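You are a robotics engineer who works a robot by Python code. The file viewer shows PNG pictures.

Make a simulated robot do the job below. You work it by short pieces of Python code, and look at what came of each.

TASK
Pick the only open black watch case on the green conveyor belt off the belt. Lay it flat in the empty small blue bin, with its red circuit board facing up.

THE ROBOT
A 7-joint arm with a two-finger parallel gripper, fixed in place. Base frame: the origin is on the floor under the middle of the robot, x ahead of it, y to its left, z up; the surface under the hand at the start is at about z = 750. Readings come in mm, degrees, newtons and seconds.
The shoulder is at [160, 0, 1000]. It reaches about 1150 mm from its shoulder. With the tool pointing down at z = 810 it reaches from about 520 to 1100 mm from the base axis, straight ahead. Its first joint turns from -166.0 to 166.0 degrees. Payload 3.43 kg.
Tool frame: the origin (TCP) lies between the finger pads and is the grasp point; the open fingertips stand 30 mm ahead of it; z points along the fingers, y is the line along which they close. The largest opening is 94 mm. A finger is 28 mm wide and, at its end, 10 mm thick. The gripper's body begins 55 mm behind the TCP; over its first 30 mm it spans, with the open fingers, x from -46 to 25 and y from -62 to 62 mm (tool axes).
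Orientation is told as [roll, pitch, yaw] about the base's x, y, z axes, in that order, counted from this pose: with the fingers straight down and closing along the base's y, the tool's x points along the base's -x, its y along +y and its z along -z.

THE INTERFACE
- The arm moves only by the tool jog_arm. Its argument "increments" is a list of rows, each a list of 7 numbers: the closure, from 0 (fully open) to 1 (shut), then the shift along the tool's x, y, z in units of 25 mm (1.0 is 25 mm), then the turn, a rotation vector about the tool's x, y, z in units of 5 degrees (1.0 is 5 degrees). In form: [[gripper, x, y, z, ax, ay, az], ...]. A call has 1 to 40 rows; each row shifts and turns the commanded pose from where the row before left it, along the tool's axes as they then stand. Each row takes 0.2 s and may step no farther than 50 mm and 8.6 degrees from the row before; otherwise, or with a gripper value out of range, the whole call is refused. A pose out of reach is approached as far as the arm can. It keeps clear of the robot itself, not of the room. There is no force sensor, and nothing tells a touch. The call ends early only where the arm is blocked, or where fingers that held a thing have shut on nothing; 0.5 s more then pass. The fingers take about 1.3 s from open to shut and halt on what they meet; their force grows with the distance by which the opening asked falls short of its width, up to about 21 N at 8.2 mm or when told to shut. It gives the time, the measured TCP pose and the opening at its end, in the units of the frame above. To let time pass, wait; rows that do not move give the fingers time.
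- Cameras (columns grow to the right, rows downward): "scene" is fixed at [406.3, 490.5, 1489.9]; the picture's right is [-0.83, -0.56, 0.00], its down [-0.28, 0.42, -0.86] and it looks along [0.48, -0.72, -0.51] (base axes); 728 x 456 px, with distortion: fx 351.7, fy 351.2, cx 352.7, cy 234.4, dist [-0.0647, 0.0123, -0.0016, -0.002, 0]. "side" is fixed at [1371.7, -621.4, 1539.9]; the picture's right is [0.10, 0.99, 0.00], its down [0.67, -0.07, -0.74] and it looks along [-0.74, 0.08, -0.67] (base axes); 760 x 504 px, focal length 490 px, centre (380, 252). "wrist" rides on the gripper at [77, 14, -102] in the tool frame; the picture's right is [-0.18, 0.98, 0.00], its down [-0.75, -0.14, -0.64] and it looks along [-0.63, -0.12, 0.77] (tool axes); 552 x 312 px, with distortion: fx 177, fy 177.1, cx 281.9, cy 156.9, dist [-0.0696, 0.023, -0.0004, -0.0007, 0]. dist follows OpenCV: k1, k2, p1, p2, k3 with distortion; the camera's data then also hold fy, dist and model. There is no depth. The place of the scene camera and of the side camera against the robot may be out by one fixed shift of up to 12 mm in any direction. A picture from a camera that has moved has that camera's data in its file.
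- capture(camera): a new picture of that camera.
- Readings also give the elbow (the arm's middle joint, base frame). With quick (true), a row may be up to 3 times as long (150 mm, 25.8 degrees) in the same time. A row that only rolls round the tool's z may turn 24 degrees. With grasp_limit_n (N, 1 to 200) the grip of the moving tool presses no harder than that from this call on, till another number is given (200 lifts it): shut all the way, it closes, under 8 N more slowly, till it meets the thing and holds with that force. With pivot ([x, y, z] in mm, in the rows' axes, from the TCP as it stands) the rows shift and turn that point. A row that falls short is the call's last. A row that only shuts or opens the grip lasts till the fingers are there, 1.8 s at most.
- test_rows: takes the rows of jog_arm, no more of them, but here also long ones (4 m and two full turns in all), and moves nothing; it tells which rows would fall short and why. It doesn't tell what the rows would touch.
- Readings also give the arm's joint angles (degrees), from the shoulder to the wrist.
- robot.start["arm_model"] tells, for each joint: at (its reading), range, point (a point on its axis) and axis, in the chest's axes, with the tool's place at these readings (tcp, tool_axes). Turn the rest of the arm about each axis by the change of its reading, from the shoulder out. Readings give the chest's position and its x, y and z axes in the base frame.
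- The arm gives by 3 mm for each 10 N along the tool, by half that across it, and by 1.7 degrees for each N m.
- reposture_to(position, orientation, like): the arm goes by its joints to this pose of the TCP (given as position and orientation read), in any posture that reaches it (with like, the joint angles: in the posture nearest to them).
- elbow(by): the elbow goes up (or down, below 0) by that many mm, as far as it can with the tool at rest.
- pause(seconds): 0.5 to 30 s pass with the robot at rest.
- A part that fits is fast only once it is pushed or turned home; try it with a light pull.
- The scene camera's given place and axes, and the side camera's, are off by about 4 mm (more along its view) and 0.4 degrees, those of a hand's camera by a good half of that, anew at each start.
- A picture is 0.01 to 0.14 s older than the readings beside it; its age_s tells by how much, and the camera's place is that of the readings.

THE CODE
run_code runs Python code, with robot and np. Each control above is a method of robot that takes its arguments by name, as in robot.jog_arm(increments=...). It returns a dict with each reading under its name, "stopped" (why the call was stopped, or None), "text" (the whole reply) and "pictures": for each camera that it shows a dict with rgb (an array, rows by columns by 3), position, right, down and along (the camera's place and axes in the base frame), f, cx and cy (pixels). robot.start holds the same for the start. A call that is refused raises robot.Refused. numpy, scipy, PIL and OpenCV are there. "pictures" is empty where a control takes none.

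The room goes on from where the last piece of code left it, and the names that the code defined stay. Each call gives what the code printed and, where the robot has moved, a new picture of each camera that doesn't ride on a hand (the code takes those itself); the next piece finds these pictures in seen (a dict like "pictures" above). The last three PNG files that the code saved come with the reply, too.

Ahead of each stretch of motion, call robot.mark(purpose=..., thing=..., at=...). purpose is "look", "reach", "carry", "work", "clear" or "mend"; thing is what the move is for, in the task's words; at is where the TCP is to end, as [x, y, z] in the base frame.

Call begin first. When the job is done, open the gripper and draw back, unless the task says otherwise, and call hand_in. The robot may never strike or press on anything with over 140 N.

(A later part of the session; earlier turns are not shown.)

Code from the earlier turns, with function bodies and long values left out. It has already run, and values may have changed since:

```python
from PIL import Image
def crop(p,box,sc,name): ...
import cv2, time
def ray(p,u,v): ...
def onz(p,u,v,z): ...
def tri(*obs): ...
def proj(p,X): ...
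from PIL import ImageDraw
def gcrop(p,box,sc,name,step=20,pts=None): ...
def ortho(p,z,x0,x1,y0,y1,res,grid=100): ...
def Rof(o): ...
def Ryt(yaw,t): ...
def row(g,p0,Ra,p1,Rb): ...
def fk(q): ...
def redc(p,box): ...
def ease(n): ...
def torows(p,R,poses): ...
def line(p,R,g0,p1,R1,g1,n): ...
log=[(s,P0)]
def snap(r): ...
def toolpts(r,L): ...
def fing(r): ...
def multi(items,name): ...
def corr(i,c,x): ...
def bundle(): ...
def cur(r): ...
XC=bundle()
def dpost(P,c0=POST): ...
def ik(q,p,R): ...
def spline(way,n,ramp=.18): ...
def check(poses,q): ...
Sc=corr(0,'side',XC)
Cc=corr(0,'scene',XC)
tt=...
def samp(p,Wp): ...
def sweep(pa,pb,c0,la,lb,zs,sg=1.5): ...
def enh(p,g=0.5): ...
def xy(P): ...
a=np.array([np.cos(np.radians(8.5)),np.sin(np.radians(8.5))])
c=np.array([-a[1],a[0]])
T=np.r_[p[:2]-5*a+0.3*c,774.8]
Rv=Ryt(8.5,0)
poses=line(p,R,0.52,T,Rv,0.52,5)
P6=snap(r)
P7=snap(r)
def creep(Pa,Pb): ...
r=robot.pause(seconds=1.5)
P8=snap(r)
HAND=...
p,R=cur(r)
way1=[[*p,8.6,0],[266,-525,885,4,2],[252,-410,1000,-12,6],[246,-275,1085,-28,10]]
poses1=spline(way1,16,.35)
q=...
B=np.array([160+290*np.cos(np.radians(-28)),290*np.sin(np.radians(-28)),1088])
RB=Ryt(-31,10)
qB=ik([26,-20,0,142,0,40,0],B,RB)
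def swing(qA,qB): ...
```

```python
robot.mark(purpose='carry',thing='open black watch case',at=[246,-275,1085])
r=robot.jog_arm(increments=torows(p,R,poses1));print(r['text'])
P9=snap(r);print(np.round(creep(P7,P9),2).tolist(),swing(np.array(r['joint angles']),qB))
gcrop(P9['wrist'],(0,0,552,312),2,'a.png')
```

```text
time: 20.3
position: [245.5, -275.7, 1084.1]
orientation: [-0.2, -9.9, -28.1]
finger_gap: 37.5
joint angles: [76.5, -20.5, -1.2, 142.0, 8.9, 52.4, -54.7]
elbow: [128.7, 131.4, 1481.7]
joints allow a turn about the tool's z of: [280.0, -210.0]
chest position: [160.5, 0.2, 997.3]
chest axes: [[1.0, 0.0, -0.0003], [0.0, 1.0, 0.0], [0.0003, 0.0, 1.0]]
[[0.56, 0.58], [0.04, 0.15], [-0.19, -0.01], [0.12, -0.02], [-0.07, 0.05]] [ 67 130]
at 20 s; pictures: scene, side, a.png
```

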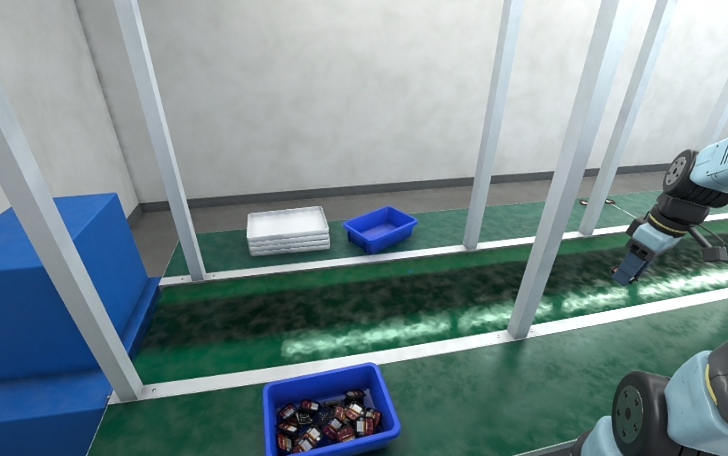

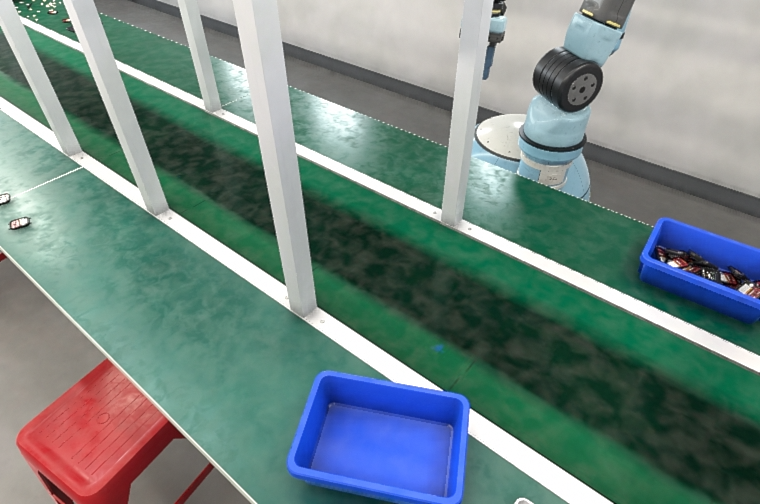

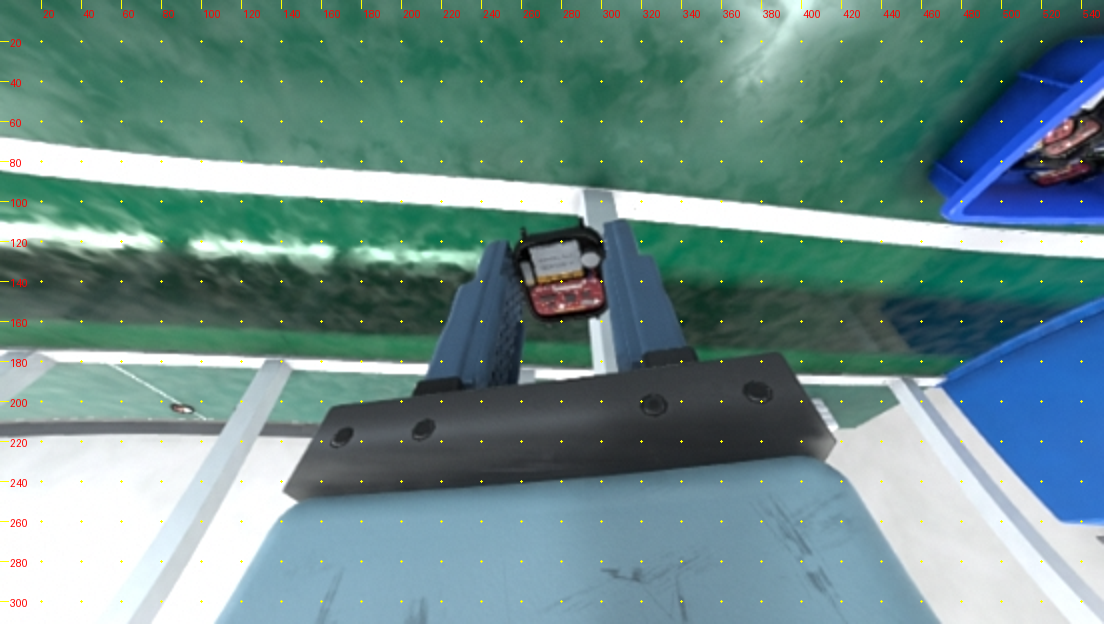

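```python
robot.mark(purpose='carry',thing='open black watch case',at=B.round(1).tolist())
r=robot.reposture_to(position=B.round(1).tolist(),orientation=[0,-10,-31],like=qB.round(1).tolist());print(r['text'])
P10=snap(r);print(np.round(creep(P7,P10),2).tolist())
gcrop(P10['wrist'],(0,0,552,312),2,'a.png')
ims=[ortho(Sc,823,860,1140,-740,-420,0.5,20),ortho(Cc,823,860,1140,-740,-420,0.5,20),ortho(Sc,752,860,1140,-740,-420,0.5,20)]
im=Image.new('RGB',(560*3,640))
for i,a_ in enumerate(ims): im.paste(a_,(560*i,0))
im.save('b.png')
for c0 in([800,-720],[700,-850],[850,-760],[560,-980]): print('far table',c0,sweep(Sc,Cc,np.array(c0),60,50,np.arange(738,760,.5),2))
print('floor corner',tri((Sc,310.3,470),(Cc,387.6,222.3)))
```

```text
time: 23.5
position: [415.7, -134.7, 1087.1]
orientation: [-0.3, -9.9, -31.0]
finger_gap: 37.5
joint angles: [27.4, -22.3, 0.1, 142.7, -1.1, 49.6, 4.3]
elbow: [27.9, 71.1, 1477.2]
chest position: [160.5, 0.2, 997.3]
chest axes: [[1.0, 0.0, -0.0003], [0.0, 1.0, 0.0], [0.0003, 0.0, 1.0]]
[[0.56, 0.53], [-0.01, 0.65], [-0.2, 0.01], [0.1, 0.06], [0.09, 0.13]]
far table [800, -720] (np.float64(749.0), 0.24)
far table [700, -850] (np.float64(745.5), 0.22)
far table [850, -760] (np.float64(747.5), 0.23)
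far table [560, -980] (np.float64(749.5), 0.89)
floor corner (array([1020.2, -695. ,  758.4]), [1.8, 1.8])
at 24 s; pictures: scene, side, a.png, b.png
```

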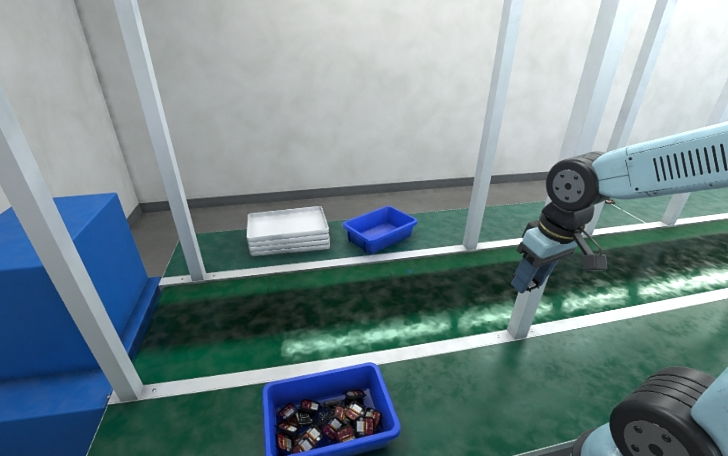

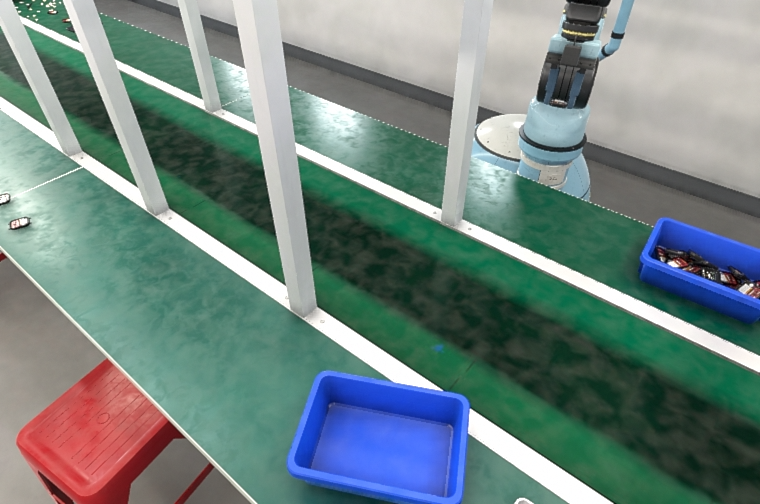

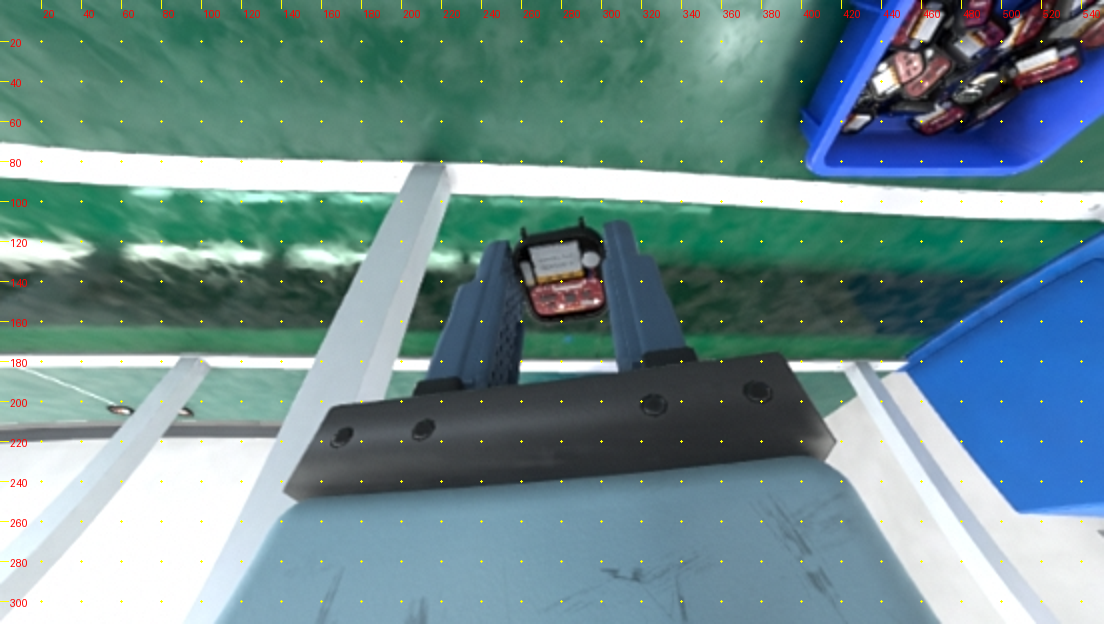

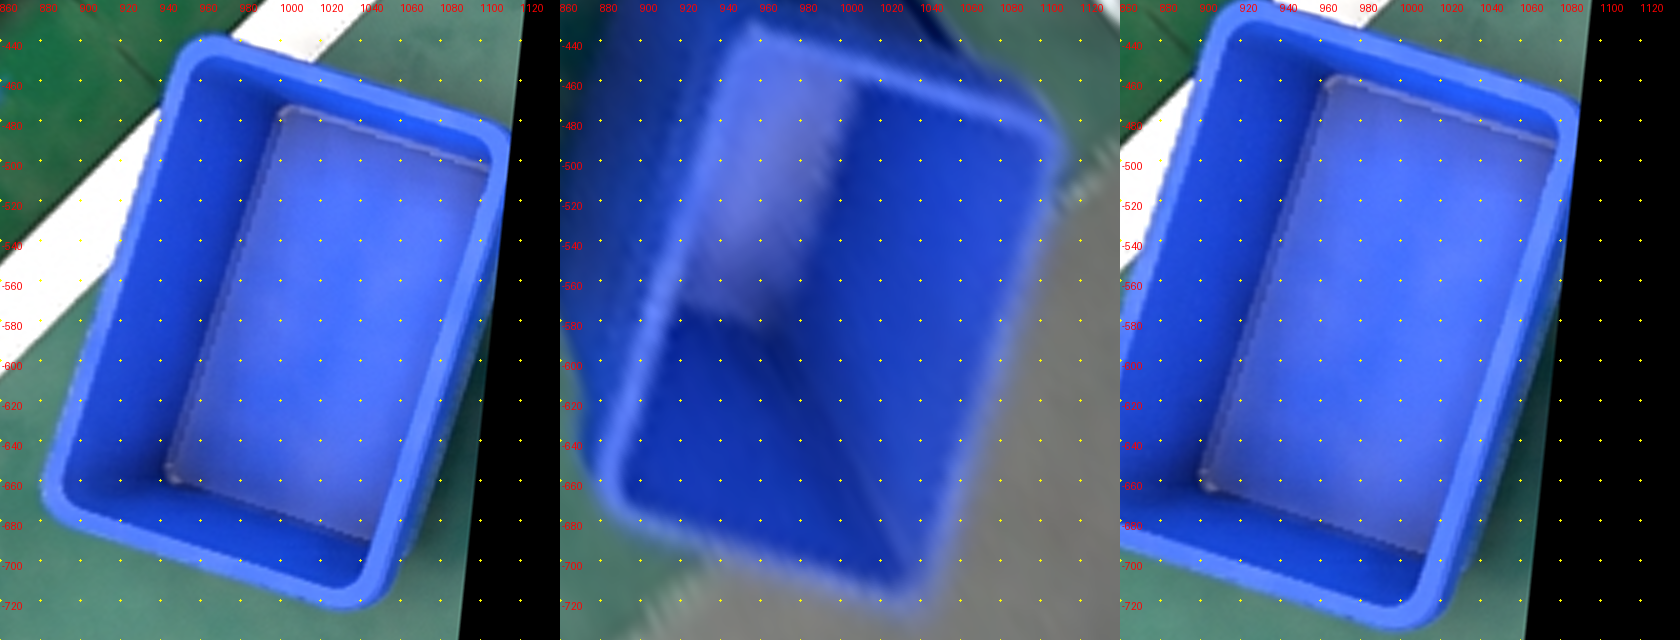

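```python
p,R=cur(r)
way2=[[*p,-31,10],[600,-245,1035,-31,10],[800,-383,955,-31,10],[972,-515,882,-31,10]]
poses2=spline(way2,22,.3);check(poses2[::2]+poses2[-1:],r['joint angles'])
rows=torows(p,R,poses2)
tr=robot.test_rows(increments=torows(p,R,poses2+[(1,np.array([983,-522,785.]),Ryt(-31,10))]))['text'];print(tr)
if 'every row' in tr:
    robot.mark(purpose='carry',thing='open black watch case',at=[983,-522,786])
    r=robot.jog_arm(increments=rows);print(r['text'])
    P11=snap(r);print(np.round(creep(P7,P11),2).tolist())
    gcrop(P11['wrist'],(0,0,552,312),3,'a.png')
    q=corr(len(log)-1,'side',XC);gcrop(q,(270,260,520,504),4,'b.png',20,proj(q,fing(r)))
    q=corr(len(log)-1,'scene',XC);gcrop(q,(330,160,440,265),9,'c.png',10,proj(q,fing(r)))
```

```text
[ 420. -137. 1086.] [ 27. -22.  -0. 142.  -1.  49.   4.] hand 112 wrist 184 fore 192 upper 399
[ 451. -155. 1078.] [ 27. -16.  -0. 140.  -1.  46.   4.] hand 95 wrist 167 fore 172 upper 399
[ 507. -188. 1063.] [ 27.  -7.  -1. 134.  -1.  43.   3.] hand 92 wrist 152 fore 153 upper 399
[ 574. -229. 1044.] [ 28.   3.  -1. 127.  -0.  40.   3.] hand 98 wrist 161 fore 149 upper 337
[ 640. -271. 1021.] [ 28.  13.  -1. 118.   0.  40.   1.] hand 129 wrist 187 fore 146 upper 266
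[ 705. -315.  995.] [ 29.  22.  -2. 108.   1.  40.   0.] hand 165 wrist 234 fore 143 upper 208
[ 768. -359.  969.] [30. 31. -1. 96.  1. 43. -0.] hand 209 wrist 294 fore 141 upper 164
[ 830. -406.  942.] [30. 40. -1. 83.  1. 47. -1.] hand 268 wrist 359 fore 137 upper 139
[ 891. -452.  916.] [31. 50. -1. 67.  1. 53. -2.] hand 333 wrist 427 fore 137 upper 133
[ 940. -490.  895.] [32. 61. -1. 49.  1. 60. -2.] hand 389 wrist 485 fore 143 upper 129
[ 968. -512.  884.] [32. 69. -1. 33.  1. 68. -2.] hand 422 wrist 518 fore 148 upper 126
[ 972. -515.  882.] [32. 70. -1. 30.  1. 69. -2.] hand 426 wrist 522 fore 149 upper 126
every row is in reach
time: 29.0
position: [973.6, -514.1, 885.0]
orientation: [0.2, -10.2, -31.1]
finger_gap: 37.5
joint angles: [31.9, 70.2, -2.1, 30.5, 2.7, 69.1, -2.1]
elbow: [568.9, -256.5, 1123.9]
joints allow a turn about the tool's z of: [180.0, -180.0]
chest position: [161.0, 0.1, 997.2]
chest axes: [[1.0, 0.0, -0.0008], [0.0, 1.0, 0.0001], [0.0008, -0.0001, 1.0]]
[[-0.14, 0.32], [0.16, -0.36], [0.19, 0.01], [-0.04, 0.13], [0.13, 0.14]]
at 29 s; pictures: scene, side, a.png, b.png, c.png
```

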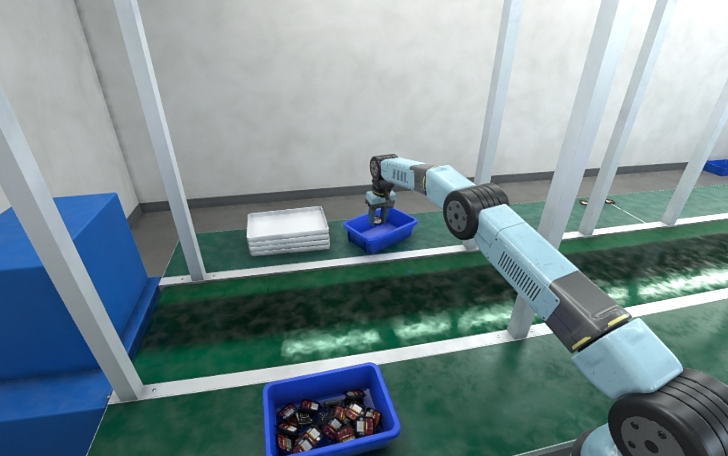

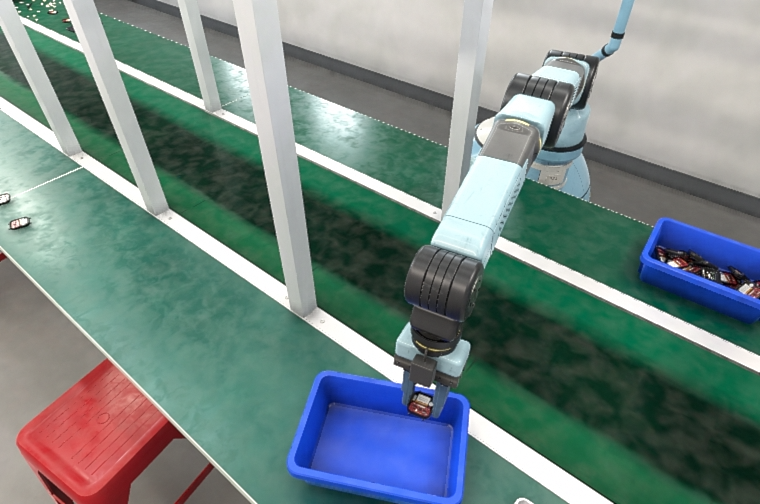

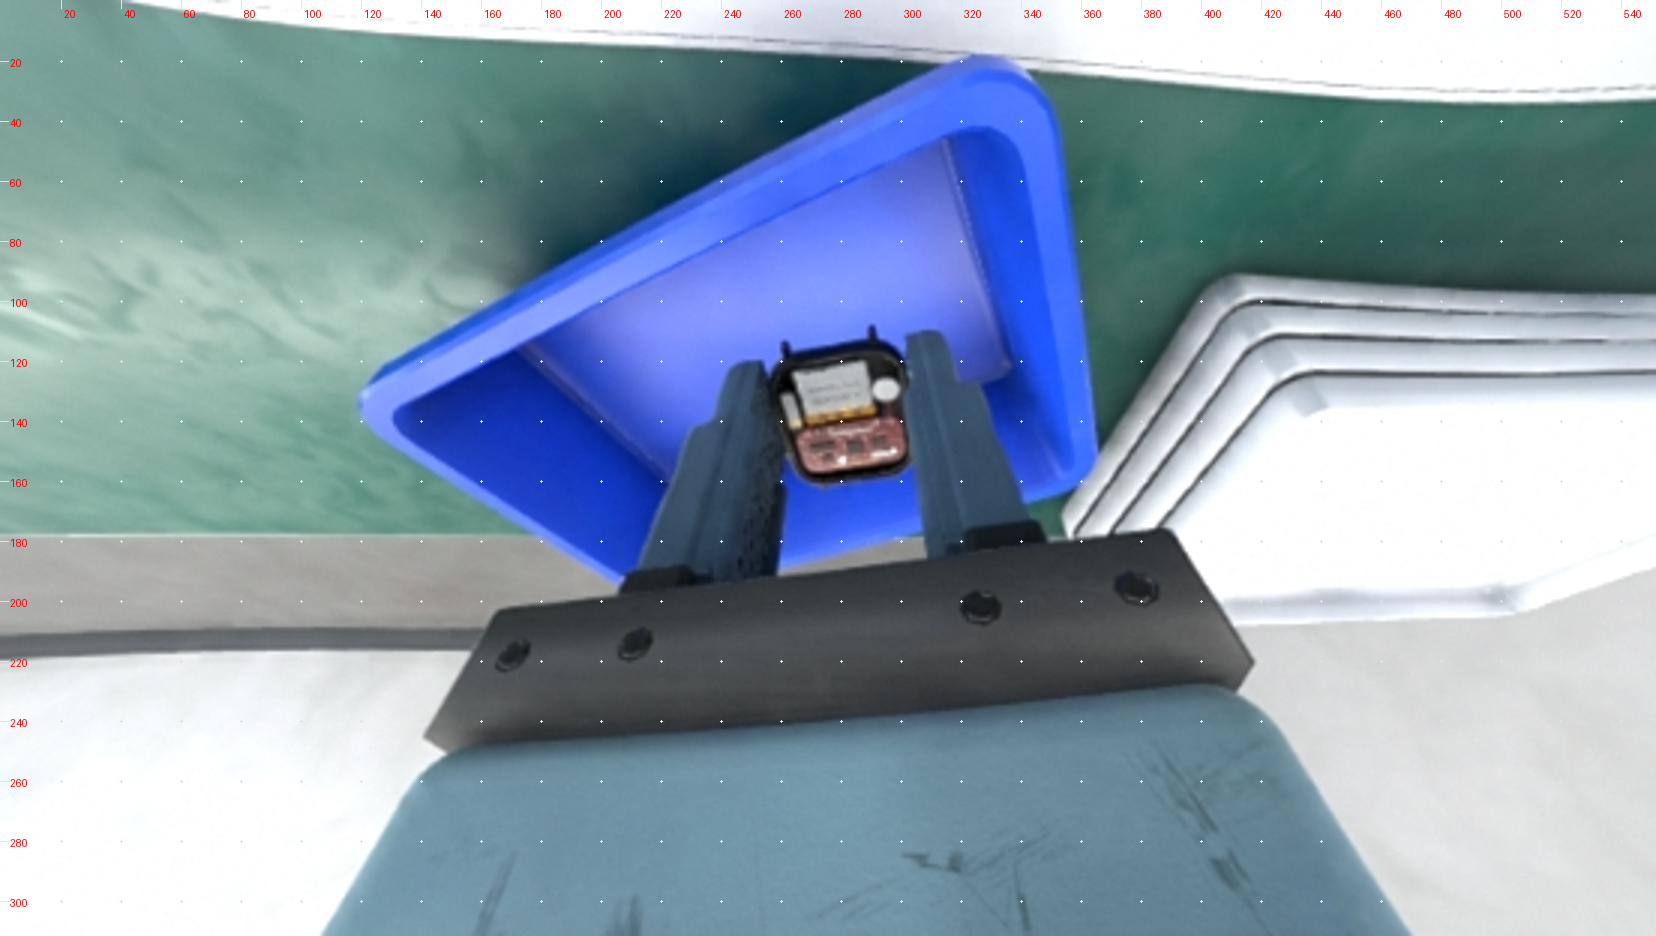

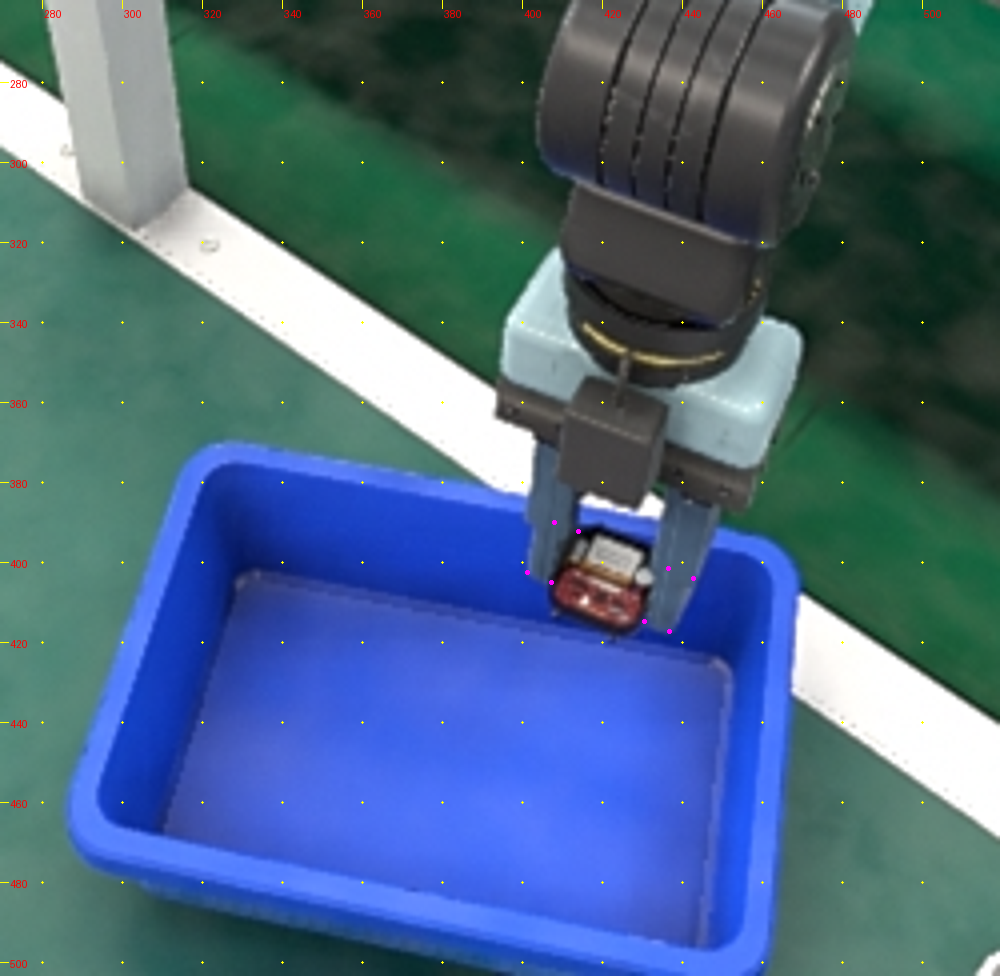

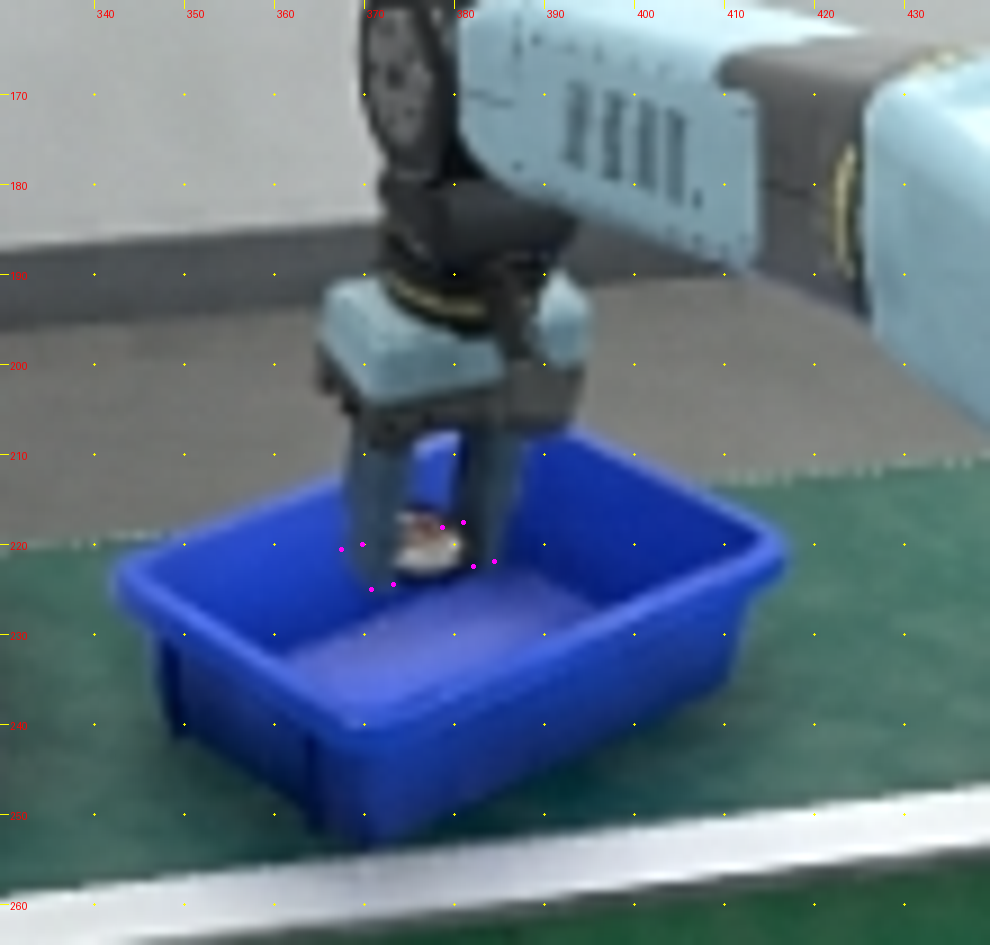

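```python
Wb=corr(len(log)-1,'wrist',XC)
th=np.radians(-17.3);nn=np.array([np.cos(th),np.sin(th)]);ee=np.array([-nn[1],nn[0]]);BC=np.array([997,-579.])
def binview(p,z):
    E,N=np.meshgrid(np.arange(-140,140,.2),np.arange(-95,25,.4));XY=BC+E[...,None]*ee+N[...,None]*nn
    im=Image.fromarray(samp(p,np.dstack([XY,np.full(E.shape,z)])).astype('uint8'));d=ImageDraw.Draw(im)
    for e in range(-130,140,10):
        d.text(((e+140)/.2,0),str(e),fill='red')
        for n in range(-90,25,10): x,y=(e+140)/.2,(n+95)/.4;d.ellipse([x-1,y-1,x+1,y+1],fill='yellow')
    return im
im=Image.new('RGB',(1400,1200))
for i,(p_,z) in enumerate([(Sc,753),(Wb,753),(Sc,823),(Wb,823)]): im.paste(binview(p_,z),(0,300*i))
im.save('a.png')
for c0 in([830,-650],[800,-720],[860,-760]): print('far table',c0,sweep(Sc,Wb,np.array(c0),40,36,np.arange(738,760,.5),2))
```

```text
far table [830, -650] (np.float64(738.5), 0.08)
far table [800, -720] (np.float64(740.5), 0.17)
far table [860, -760] (np.float64(758.5), -0.07)
at 29 s; pictures: a.png
```

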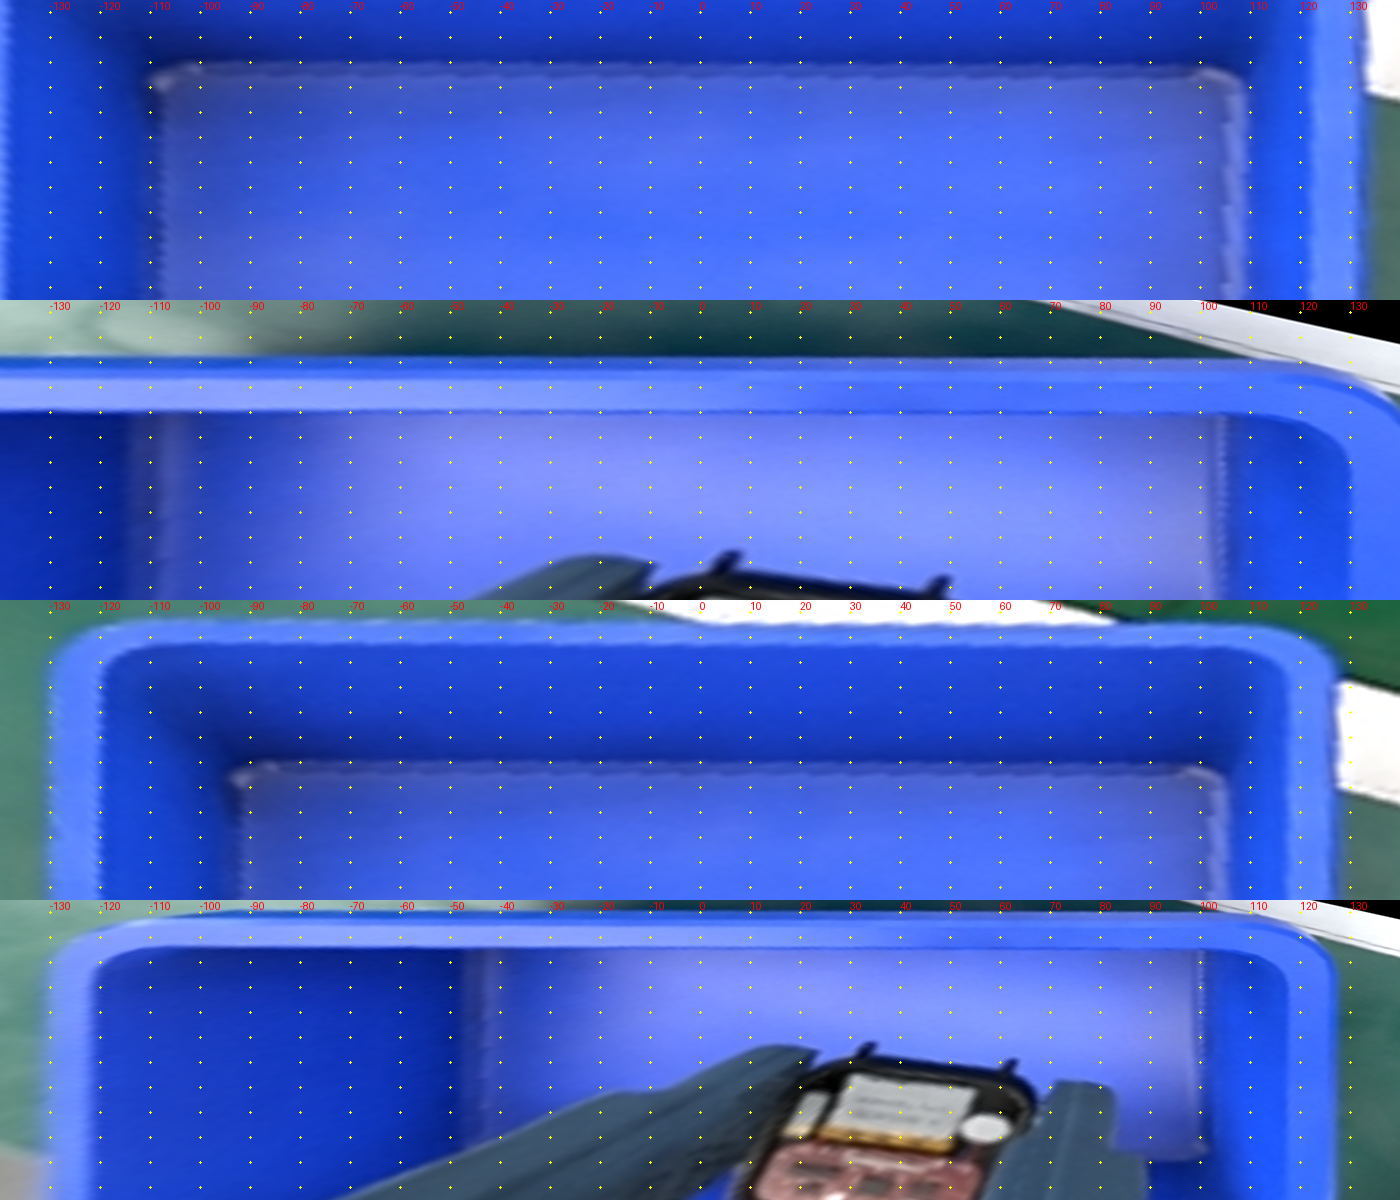

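```python
p,R=cur(r);T=np.array([983.,-522,786.5]);Rp=Ryt(-31,10)
robot.mark(purpose='carry',thing='open black watch case',at=T.tolist())
r=robot.jog_arm(increments=torows(p,R,line(p,R,1,T,Rp,1,10)));print(r['text'])
P12=snap(r);print(np.round(creep(P7,P12),2).tolist())
gcrop(P12['wrist'],(140,40,420,240),5,'a.png')
q=corr(len(log)-1,'side',XC);gcrop(q,(340,370,490,490),8,'b.png',20,proj(q,fing(r)))
Wb2=corr(len(log)-1,'wrist',XC)
def binview(p,z):
    E,N=np.meshgrid(np.arange(-140,140,.2),np.arange(-30,90,.4));XY=BC+E[...,None]*ee+N[...,None]*nn
    im=Image.fromarray(samp(p,np.dstack([XY,np.full(E.shape,z)])).astype('uint8'));d=ImageDraw.Draw(im)
    for e in range(-130,140,10):
        d.text(((e+140)/.2,0),str(e),fill='red')
        for n in range(-20,90,10): x,y=(e+140)/.2,(n+30)/.4;d.ellipse([x-1,y-1,x+1,y+1],fill='yellow')
    return im
im=Image.new('RGB',(1400,600))
for i,(p_,z) in enumerate([(Wb,752.5),(Wb2,752.5)]): im.paste(binview(p_,z),(0,300*i))
im.save('c.png')
```

```text
time: 31.3
position: [983.0, -524.0, 785.9]
orientation: [0.2, -10.2, -31.1]
finger_gap: 37.5
joint angles: [32.2, 79.9, -2.1, 23.0, 2.7, 66.9, -2.1]
elbow: [580.0, -265.3, 1047.6]
joints allow a turn about the tool's z of: [180.0, -170.0]
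chest position: [161.0, 0.1, 997.2]
chest axes: [[1.0, 0.0, -0.0008], [0.0, 1.0, 0.0], [0.0008, 0.0, 1.0]]
[[54.48, 1.62], [-46.21, 50.5], [-22.23, -14.16], [-0.12, 0.22], [0.37, 0.19]]
at 31 s; pictures: scene, side, a.png, b.png, c.png
```

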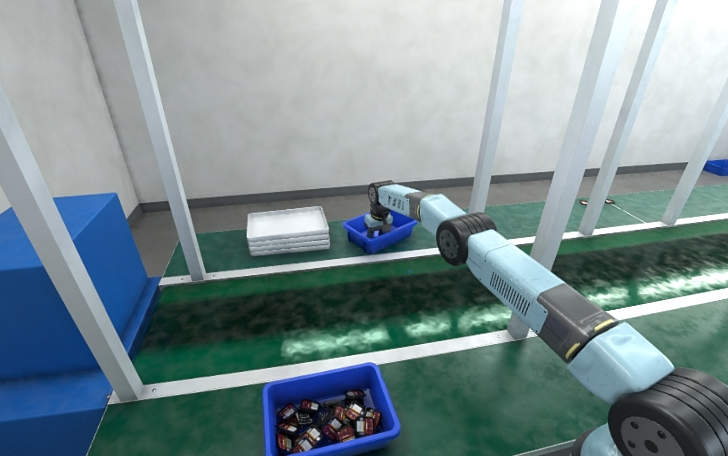

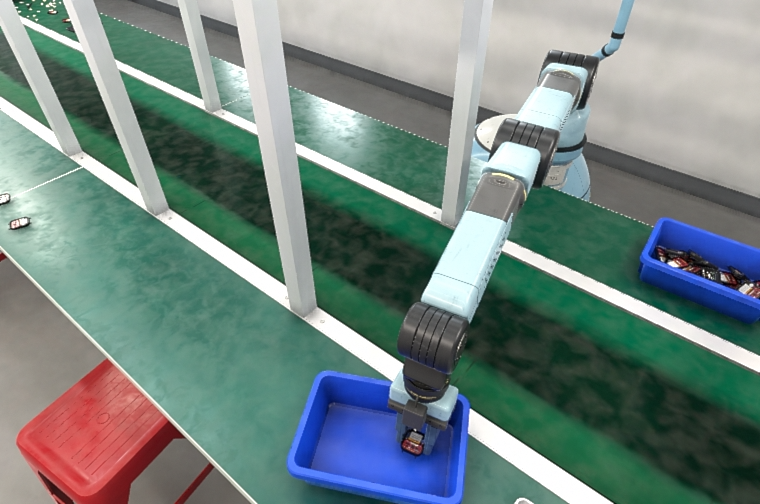

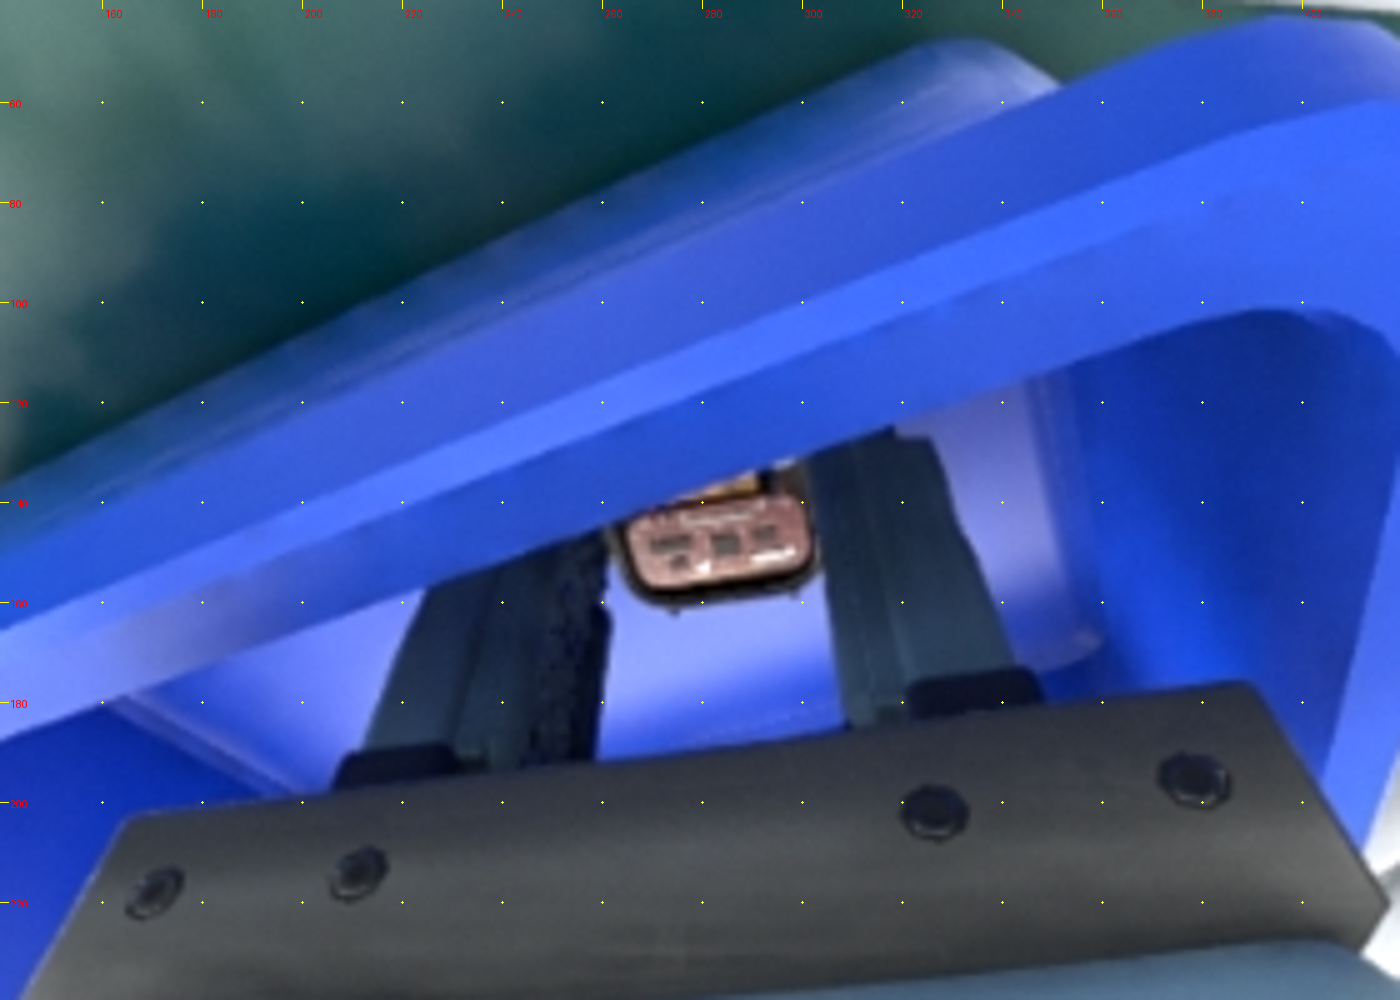

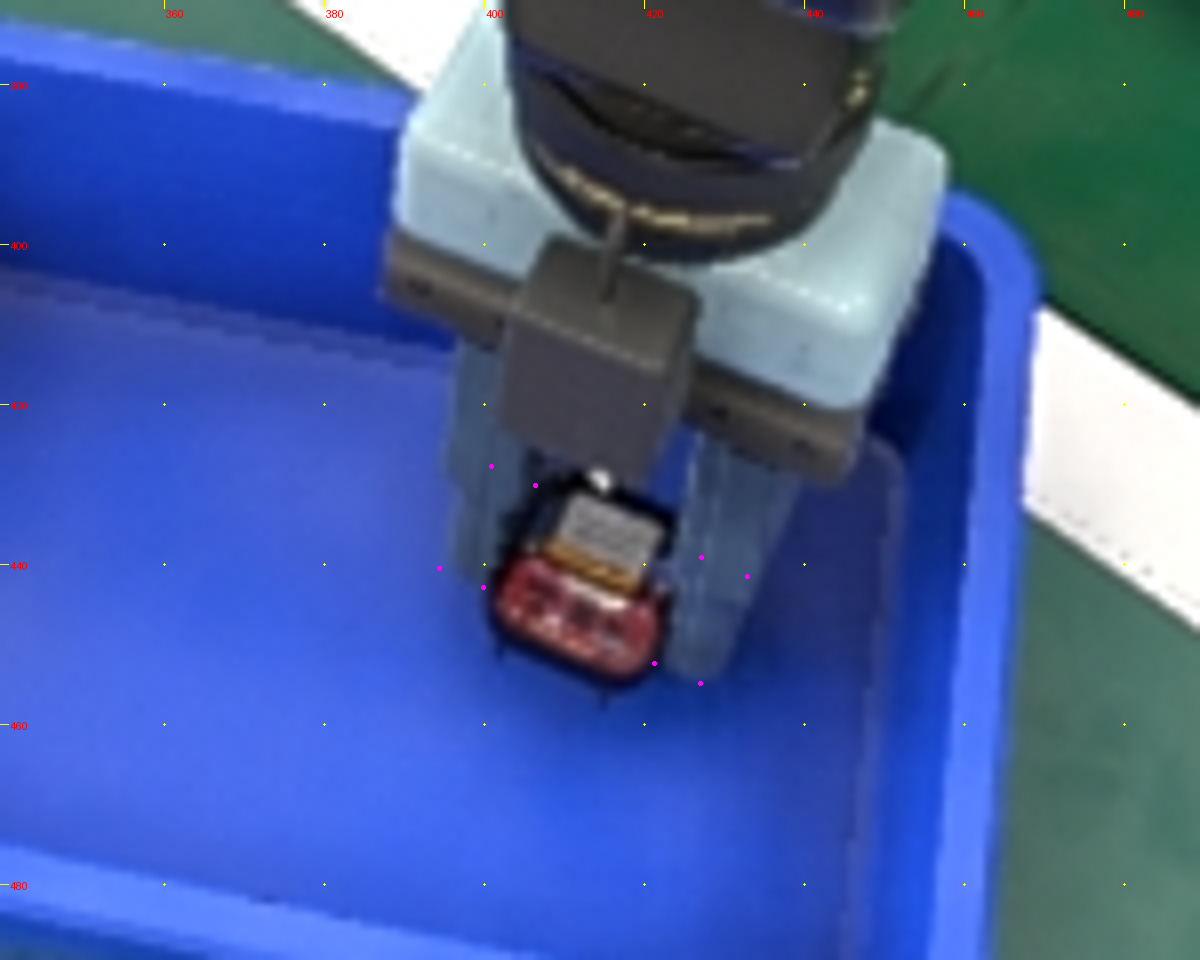

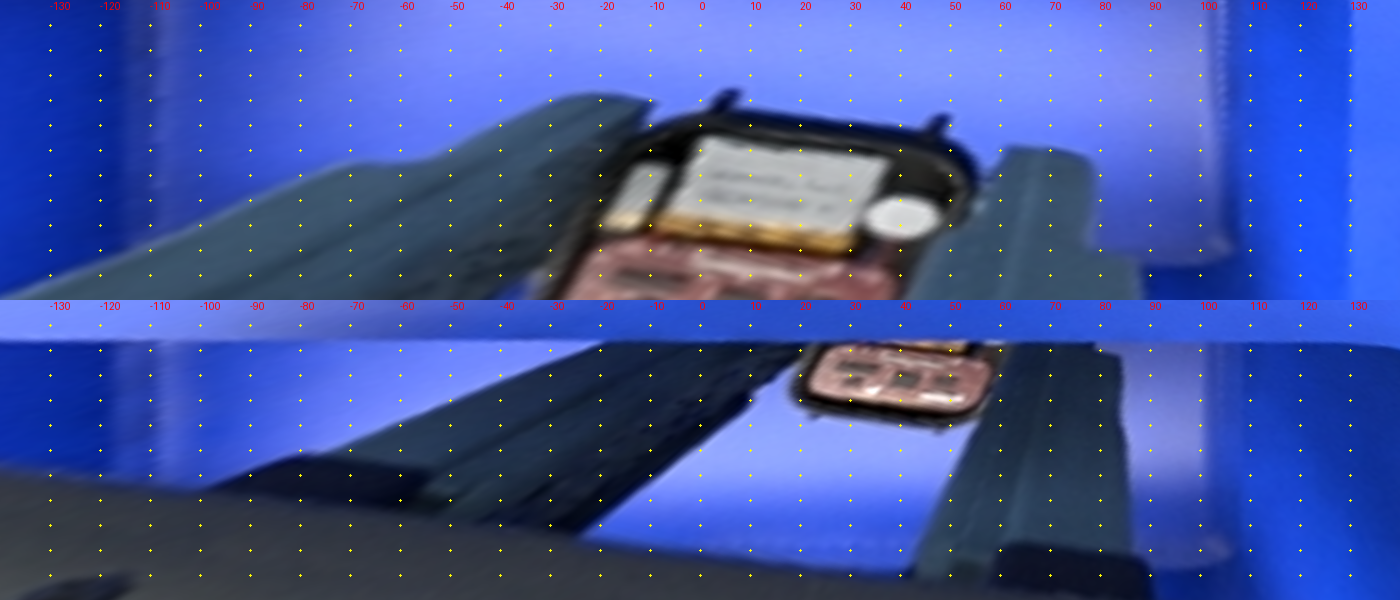

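```python
p,R=cur(r);end=[935,-490,950]
poses3=[(0.45,x,R) for _,x,_ in spline([[*p,-31,10],[974,-518,870,-31,10],[*end,-31,10]],10,.4)]
poses3=[((0.45 if x[2]<875 else 0.0),x,R_) for _,x,R_ in poses3]
rows=[[0.45,0,0,0,0,0,0],[0.45,0,0,0,0,0,0]]+torows(p,R,poses3)
tr=robot.test_rows(increments=rows)['text'];print(tr)
if 'every row' in tr:
    robot.mark(purpose='clear',thing='open black watch case',at=end)
    r=robot.jog_arm(increments=rows);print(r['text'])
    P13=snap(r)
    gcrop(P13['wrist'],(140,20,420,220),5,'a.png')
    gcrop(P13['side'],(280,360,490,504),6,'b.png')
    ims=[ortho(corr(len(log)-1,c_,XC),761.5,940,1050,-580,-470,0.2,10) for c_ in('side','wrist')]
    im=Image.new('RGB',(1100,550))
    for i,a_ in enumerate(ims): im.paste(a_,(550*i,0))
    im.save('c.png')
```

```text
every row is in reach
time: 34.4
position: [936.1, -490.2, 949.8]
orientation: [0.3, -10.0, -31.1]
finger_gap: 93.6
joint angles: [31.6, 57.6, -2.2, 47.9, 2.7, 64.5, -2.5]
elbow: [539.9, -232.2, 1231.9]
joints allow a turn about the tool's z of: [190.0, -190.0]
chest position: [161.0, 0.1, 997.2]
chest axes: [[1.0, 0.0, -0.0008], [0.0, 1.0, 0.0], [0.0008, 0.0, 1.0]]
at 34 s; pictures: scene, side, a.png, b.png, c.png
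```

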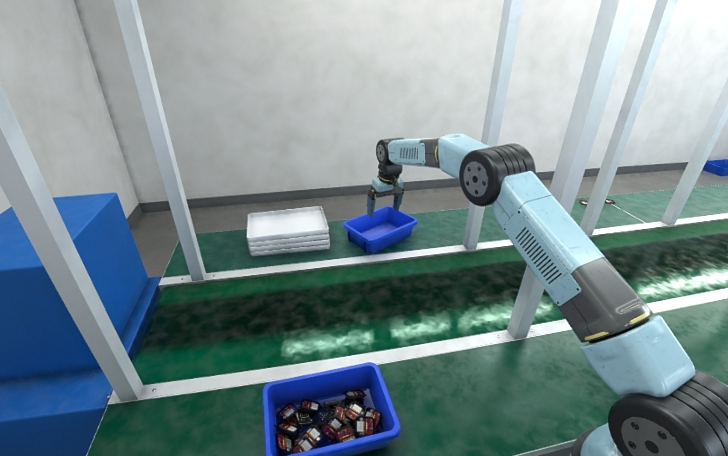

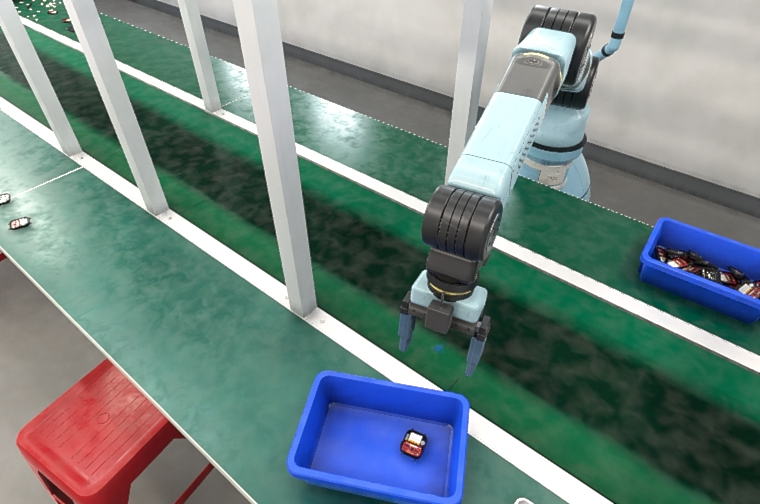

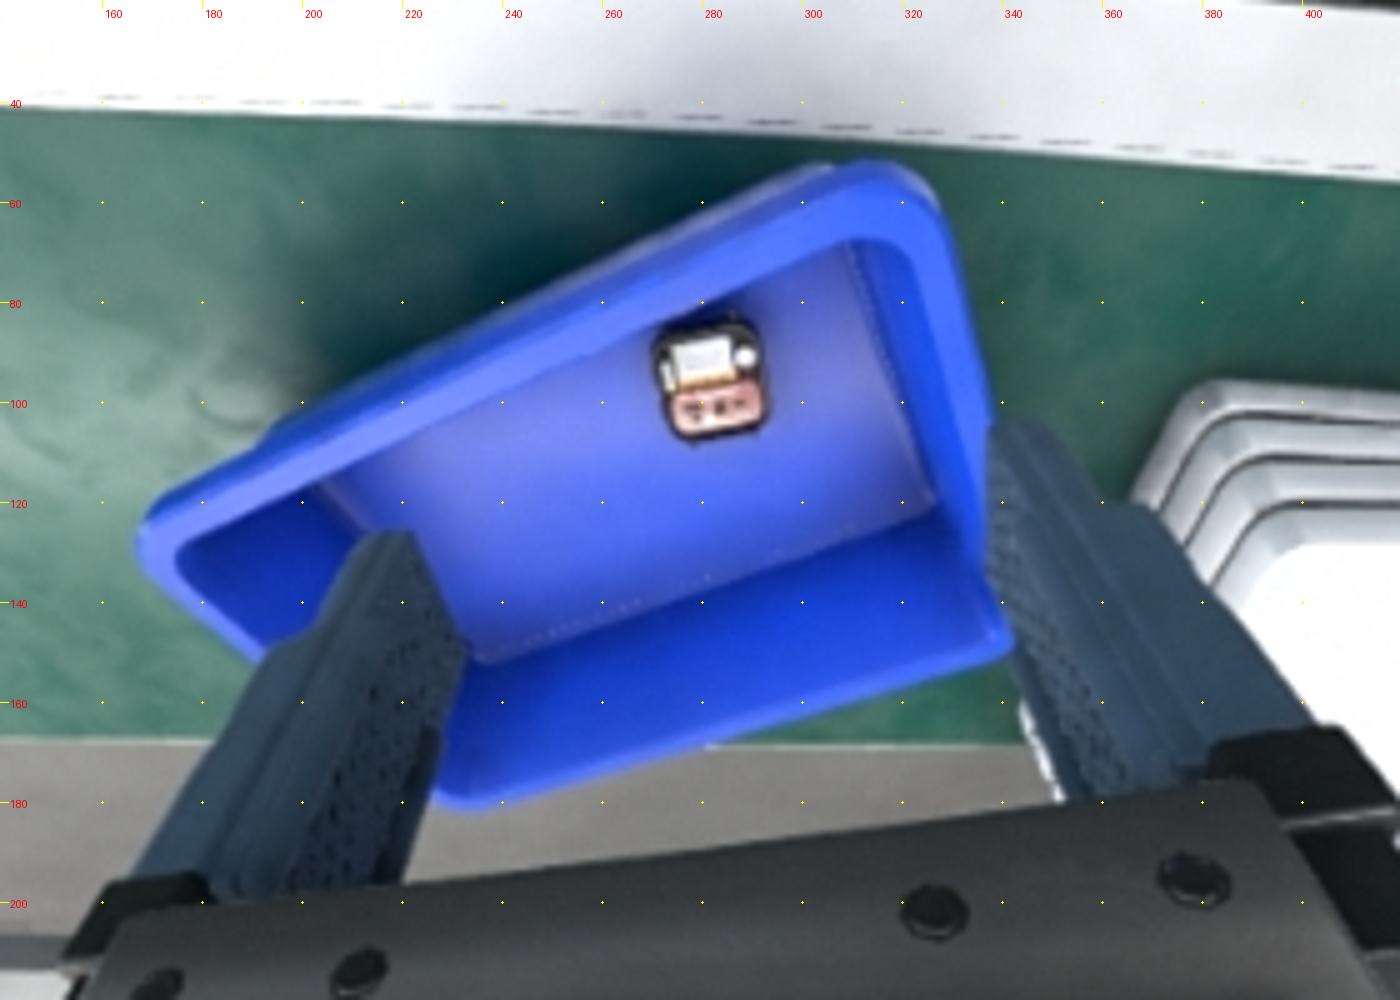

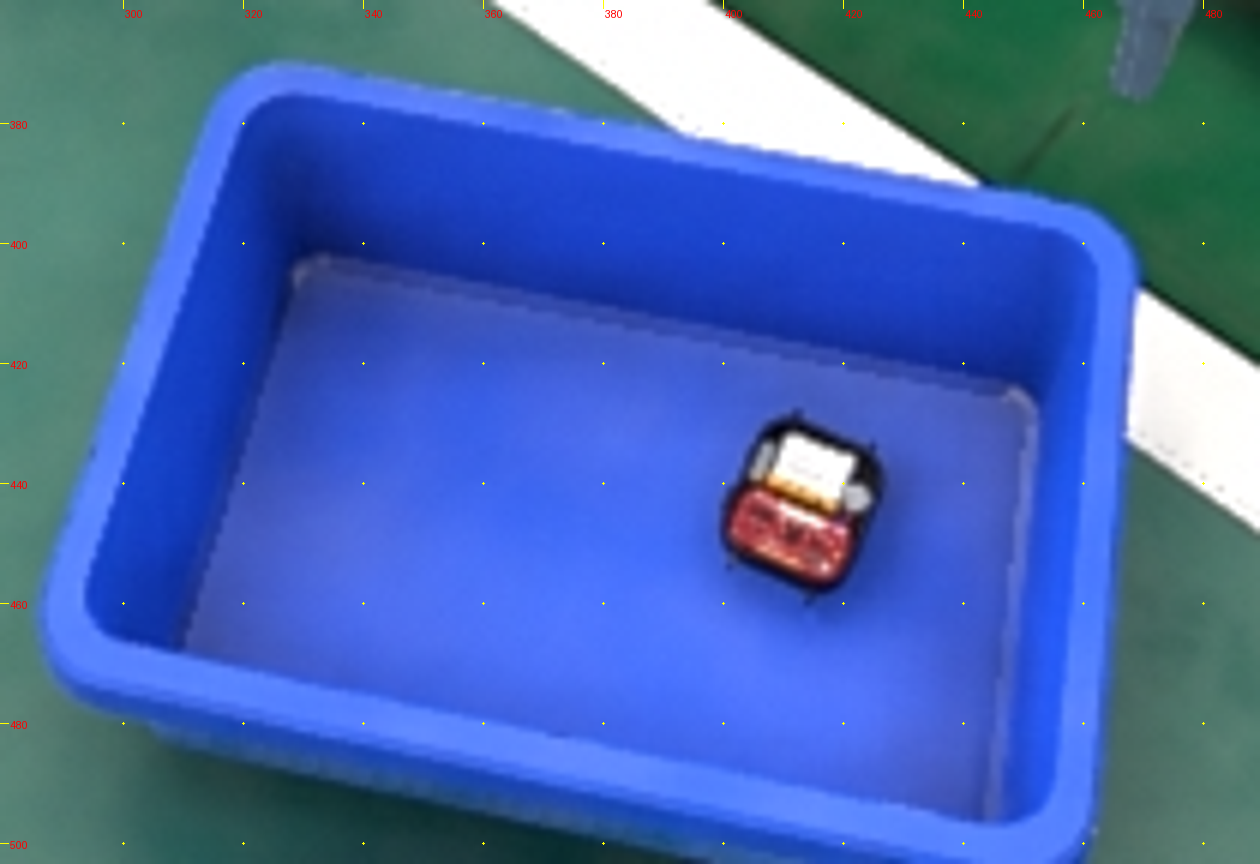

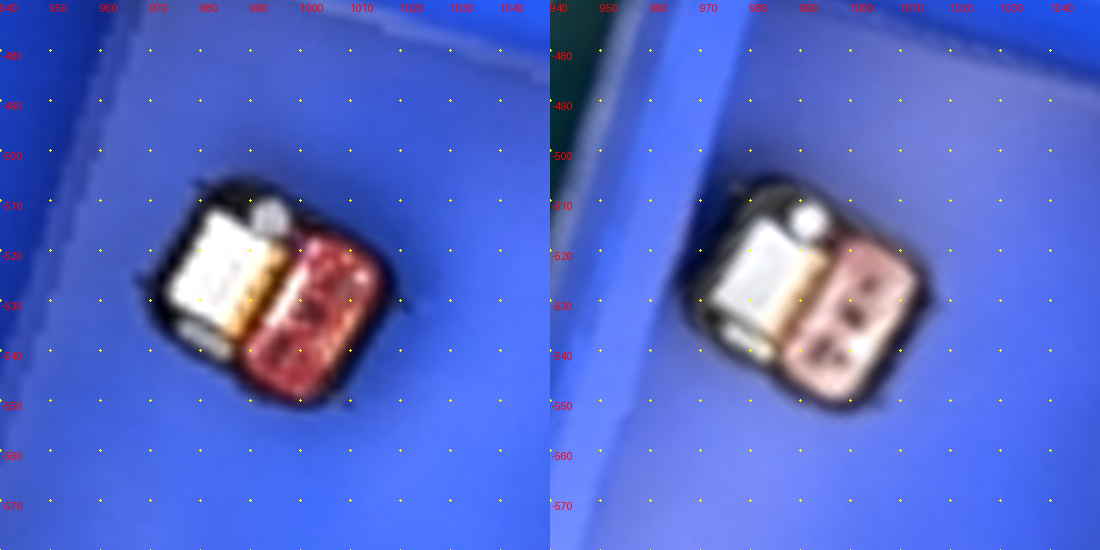

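Request:
hand_in()

```text
Handed in.
```

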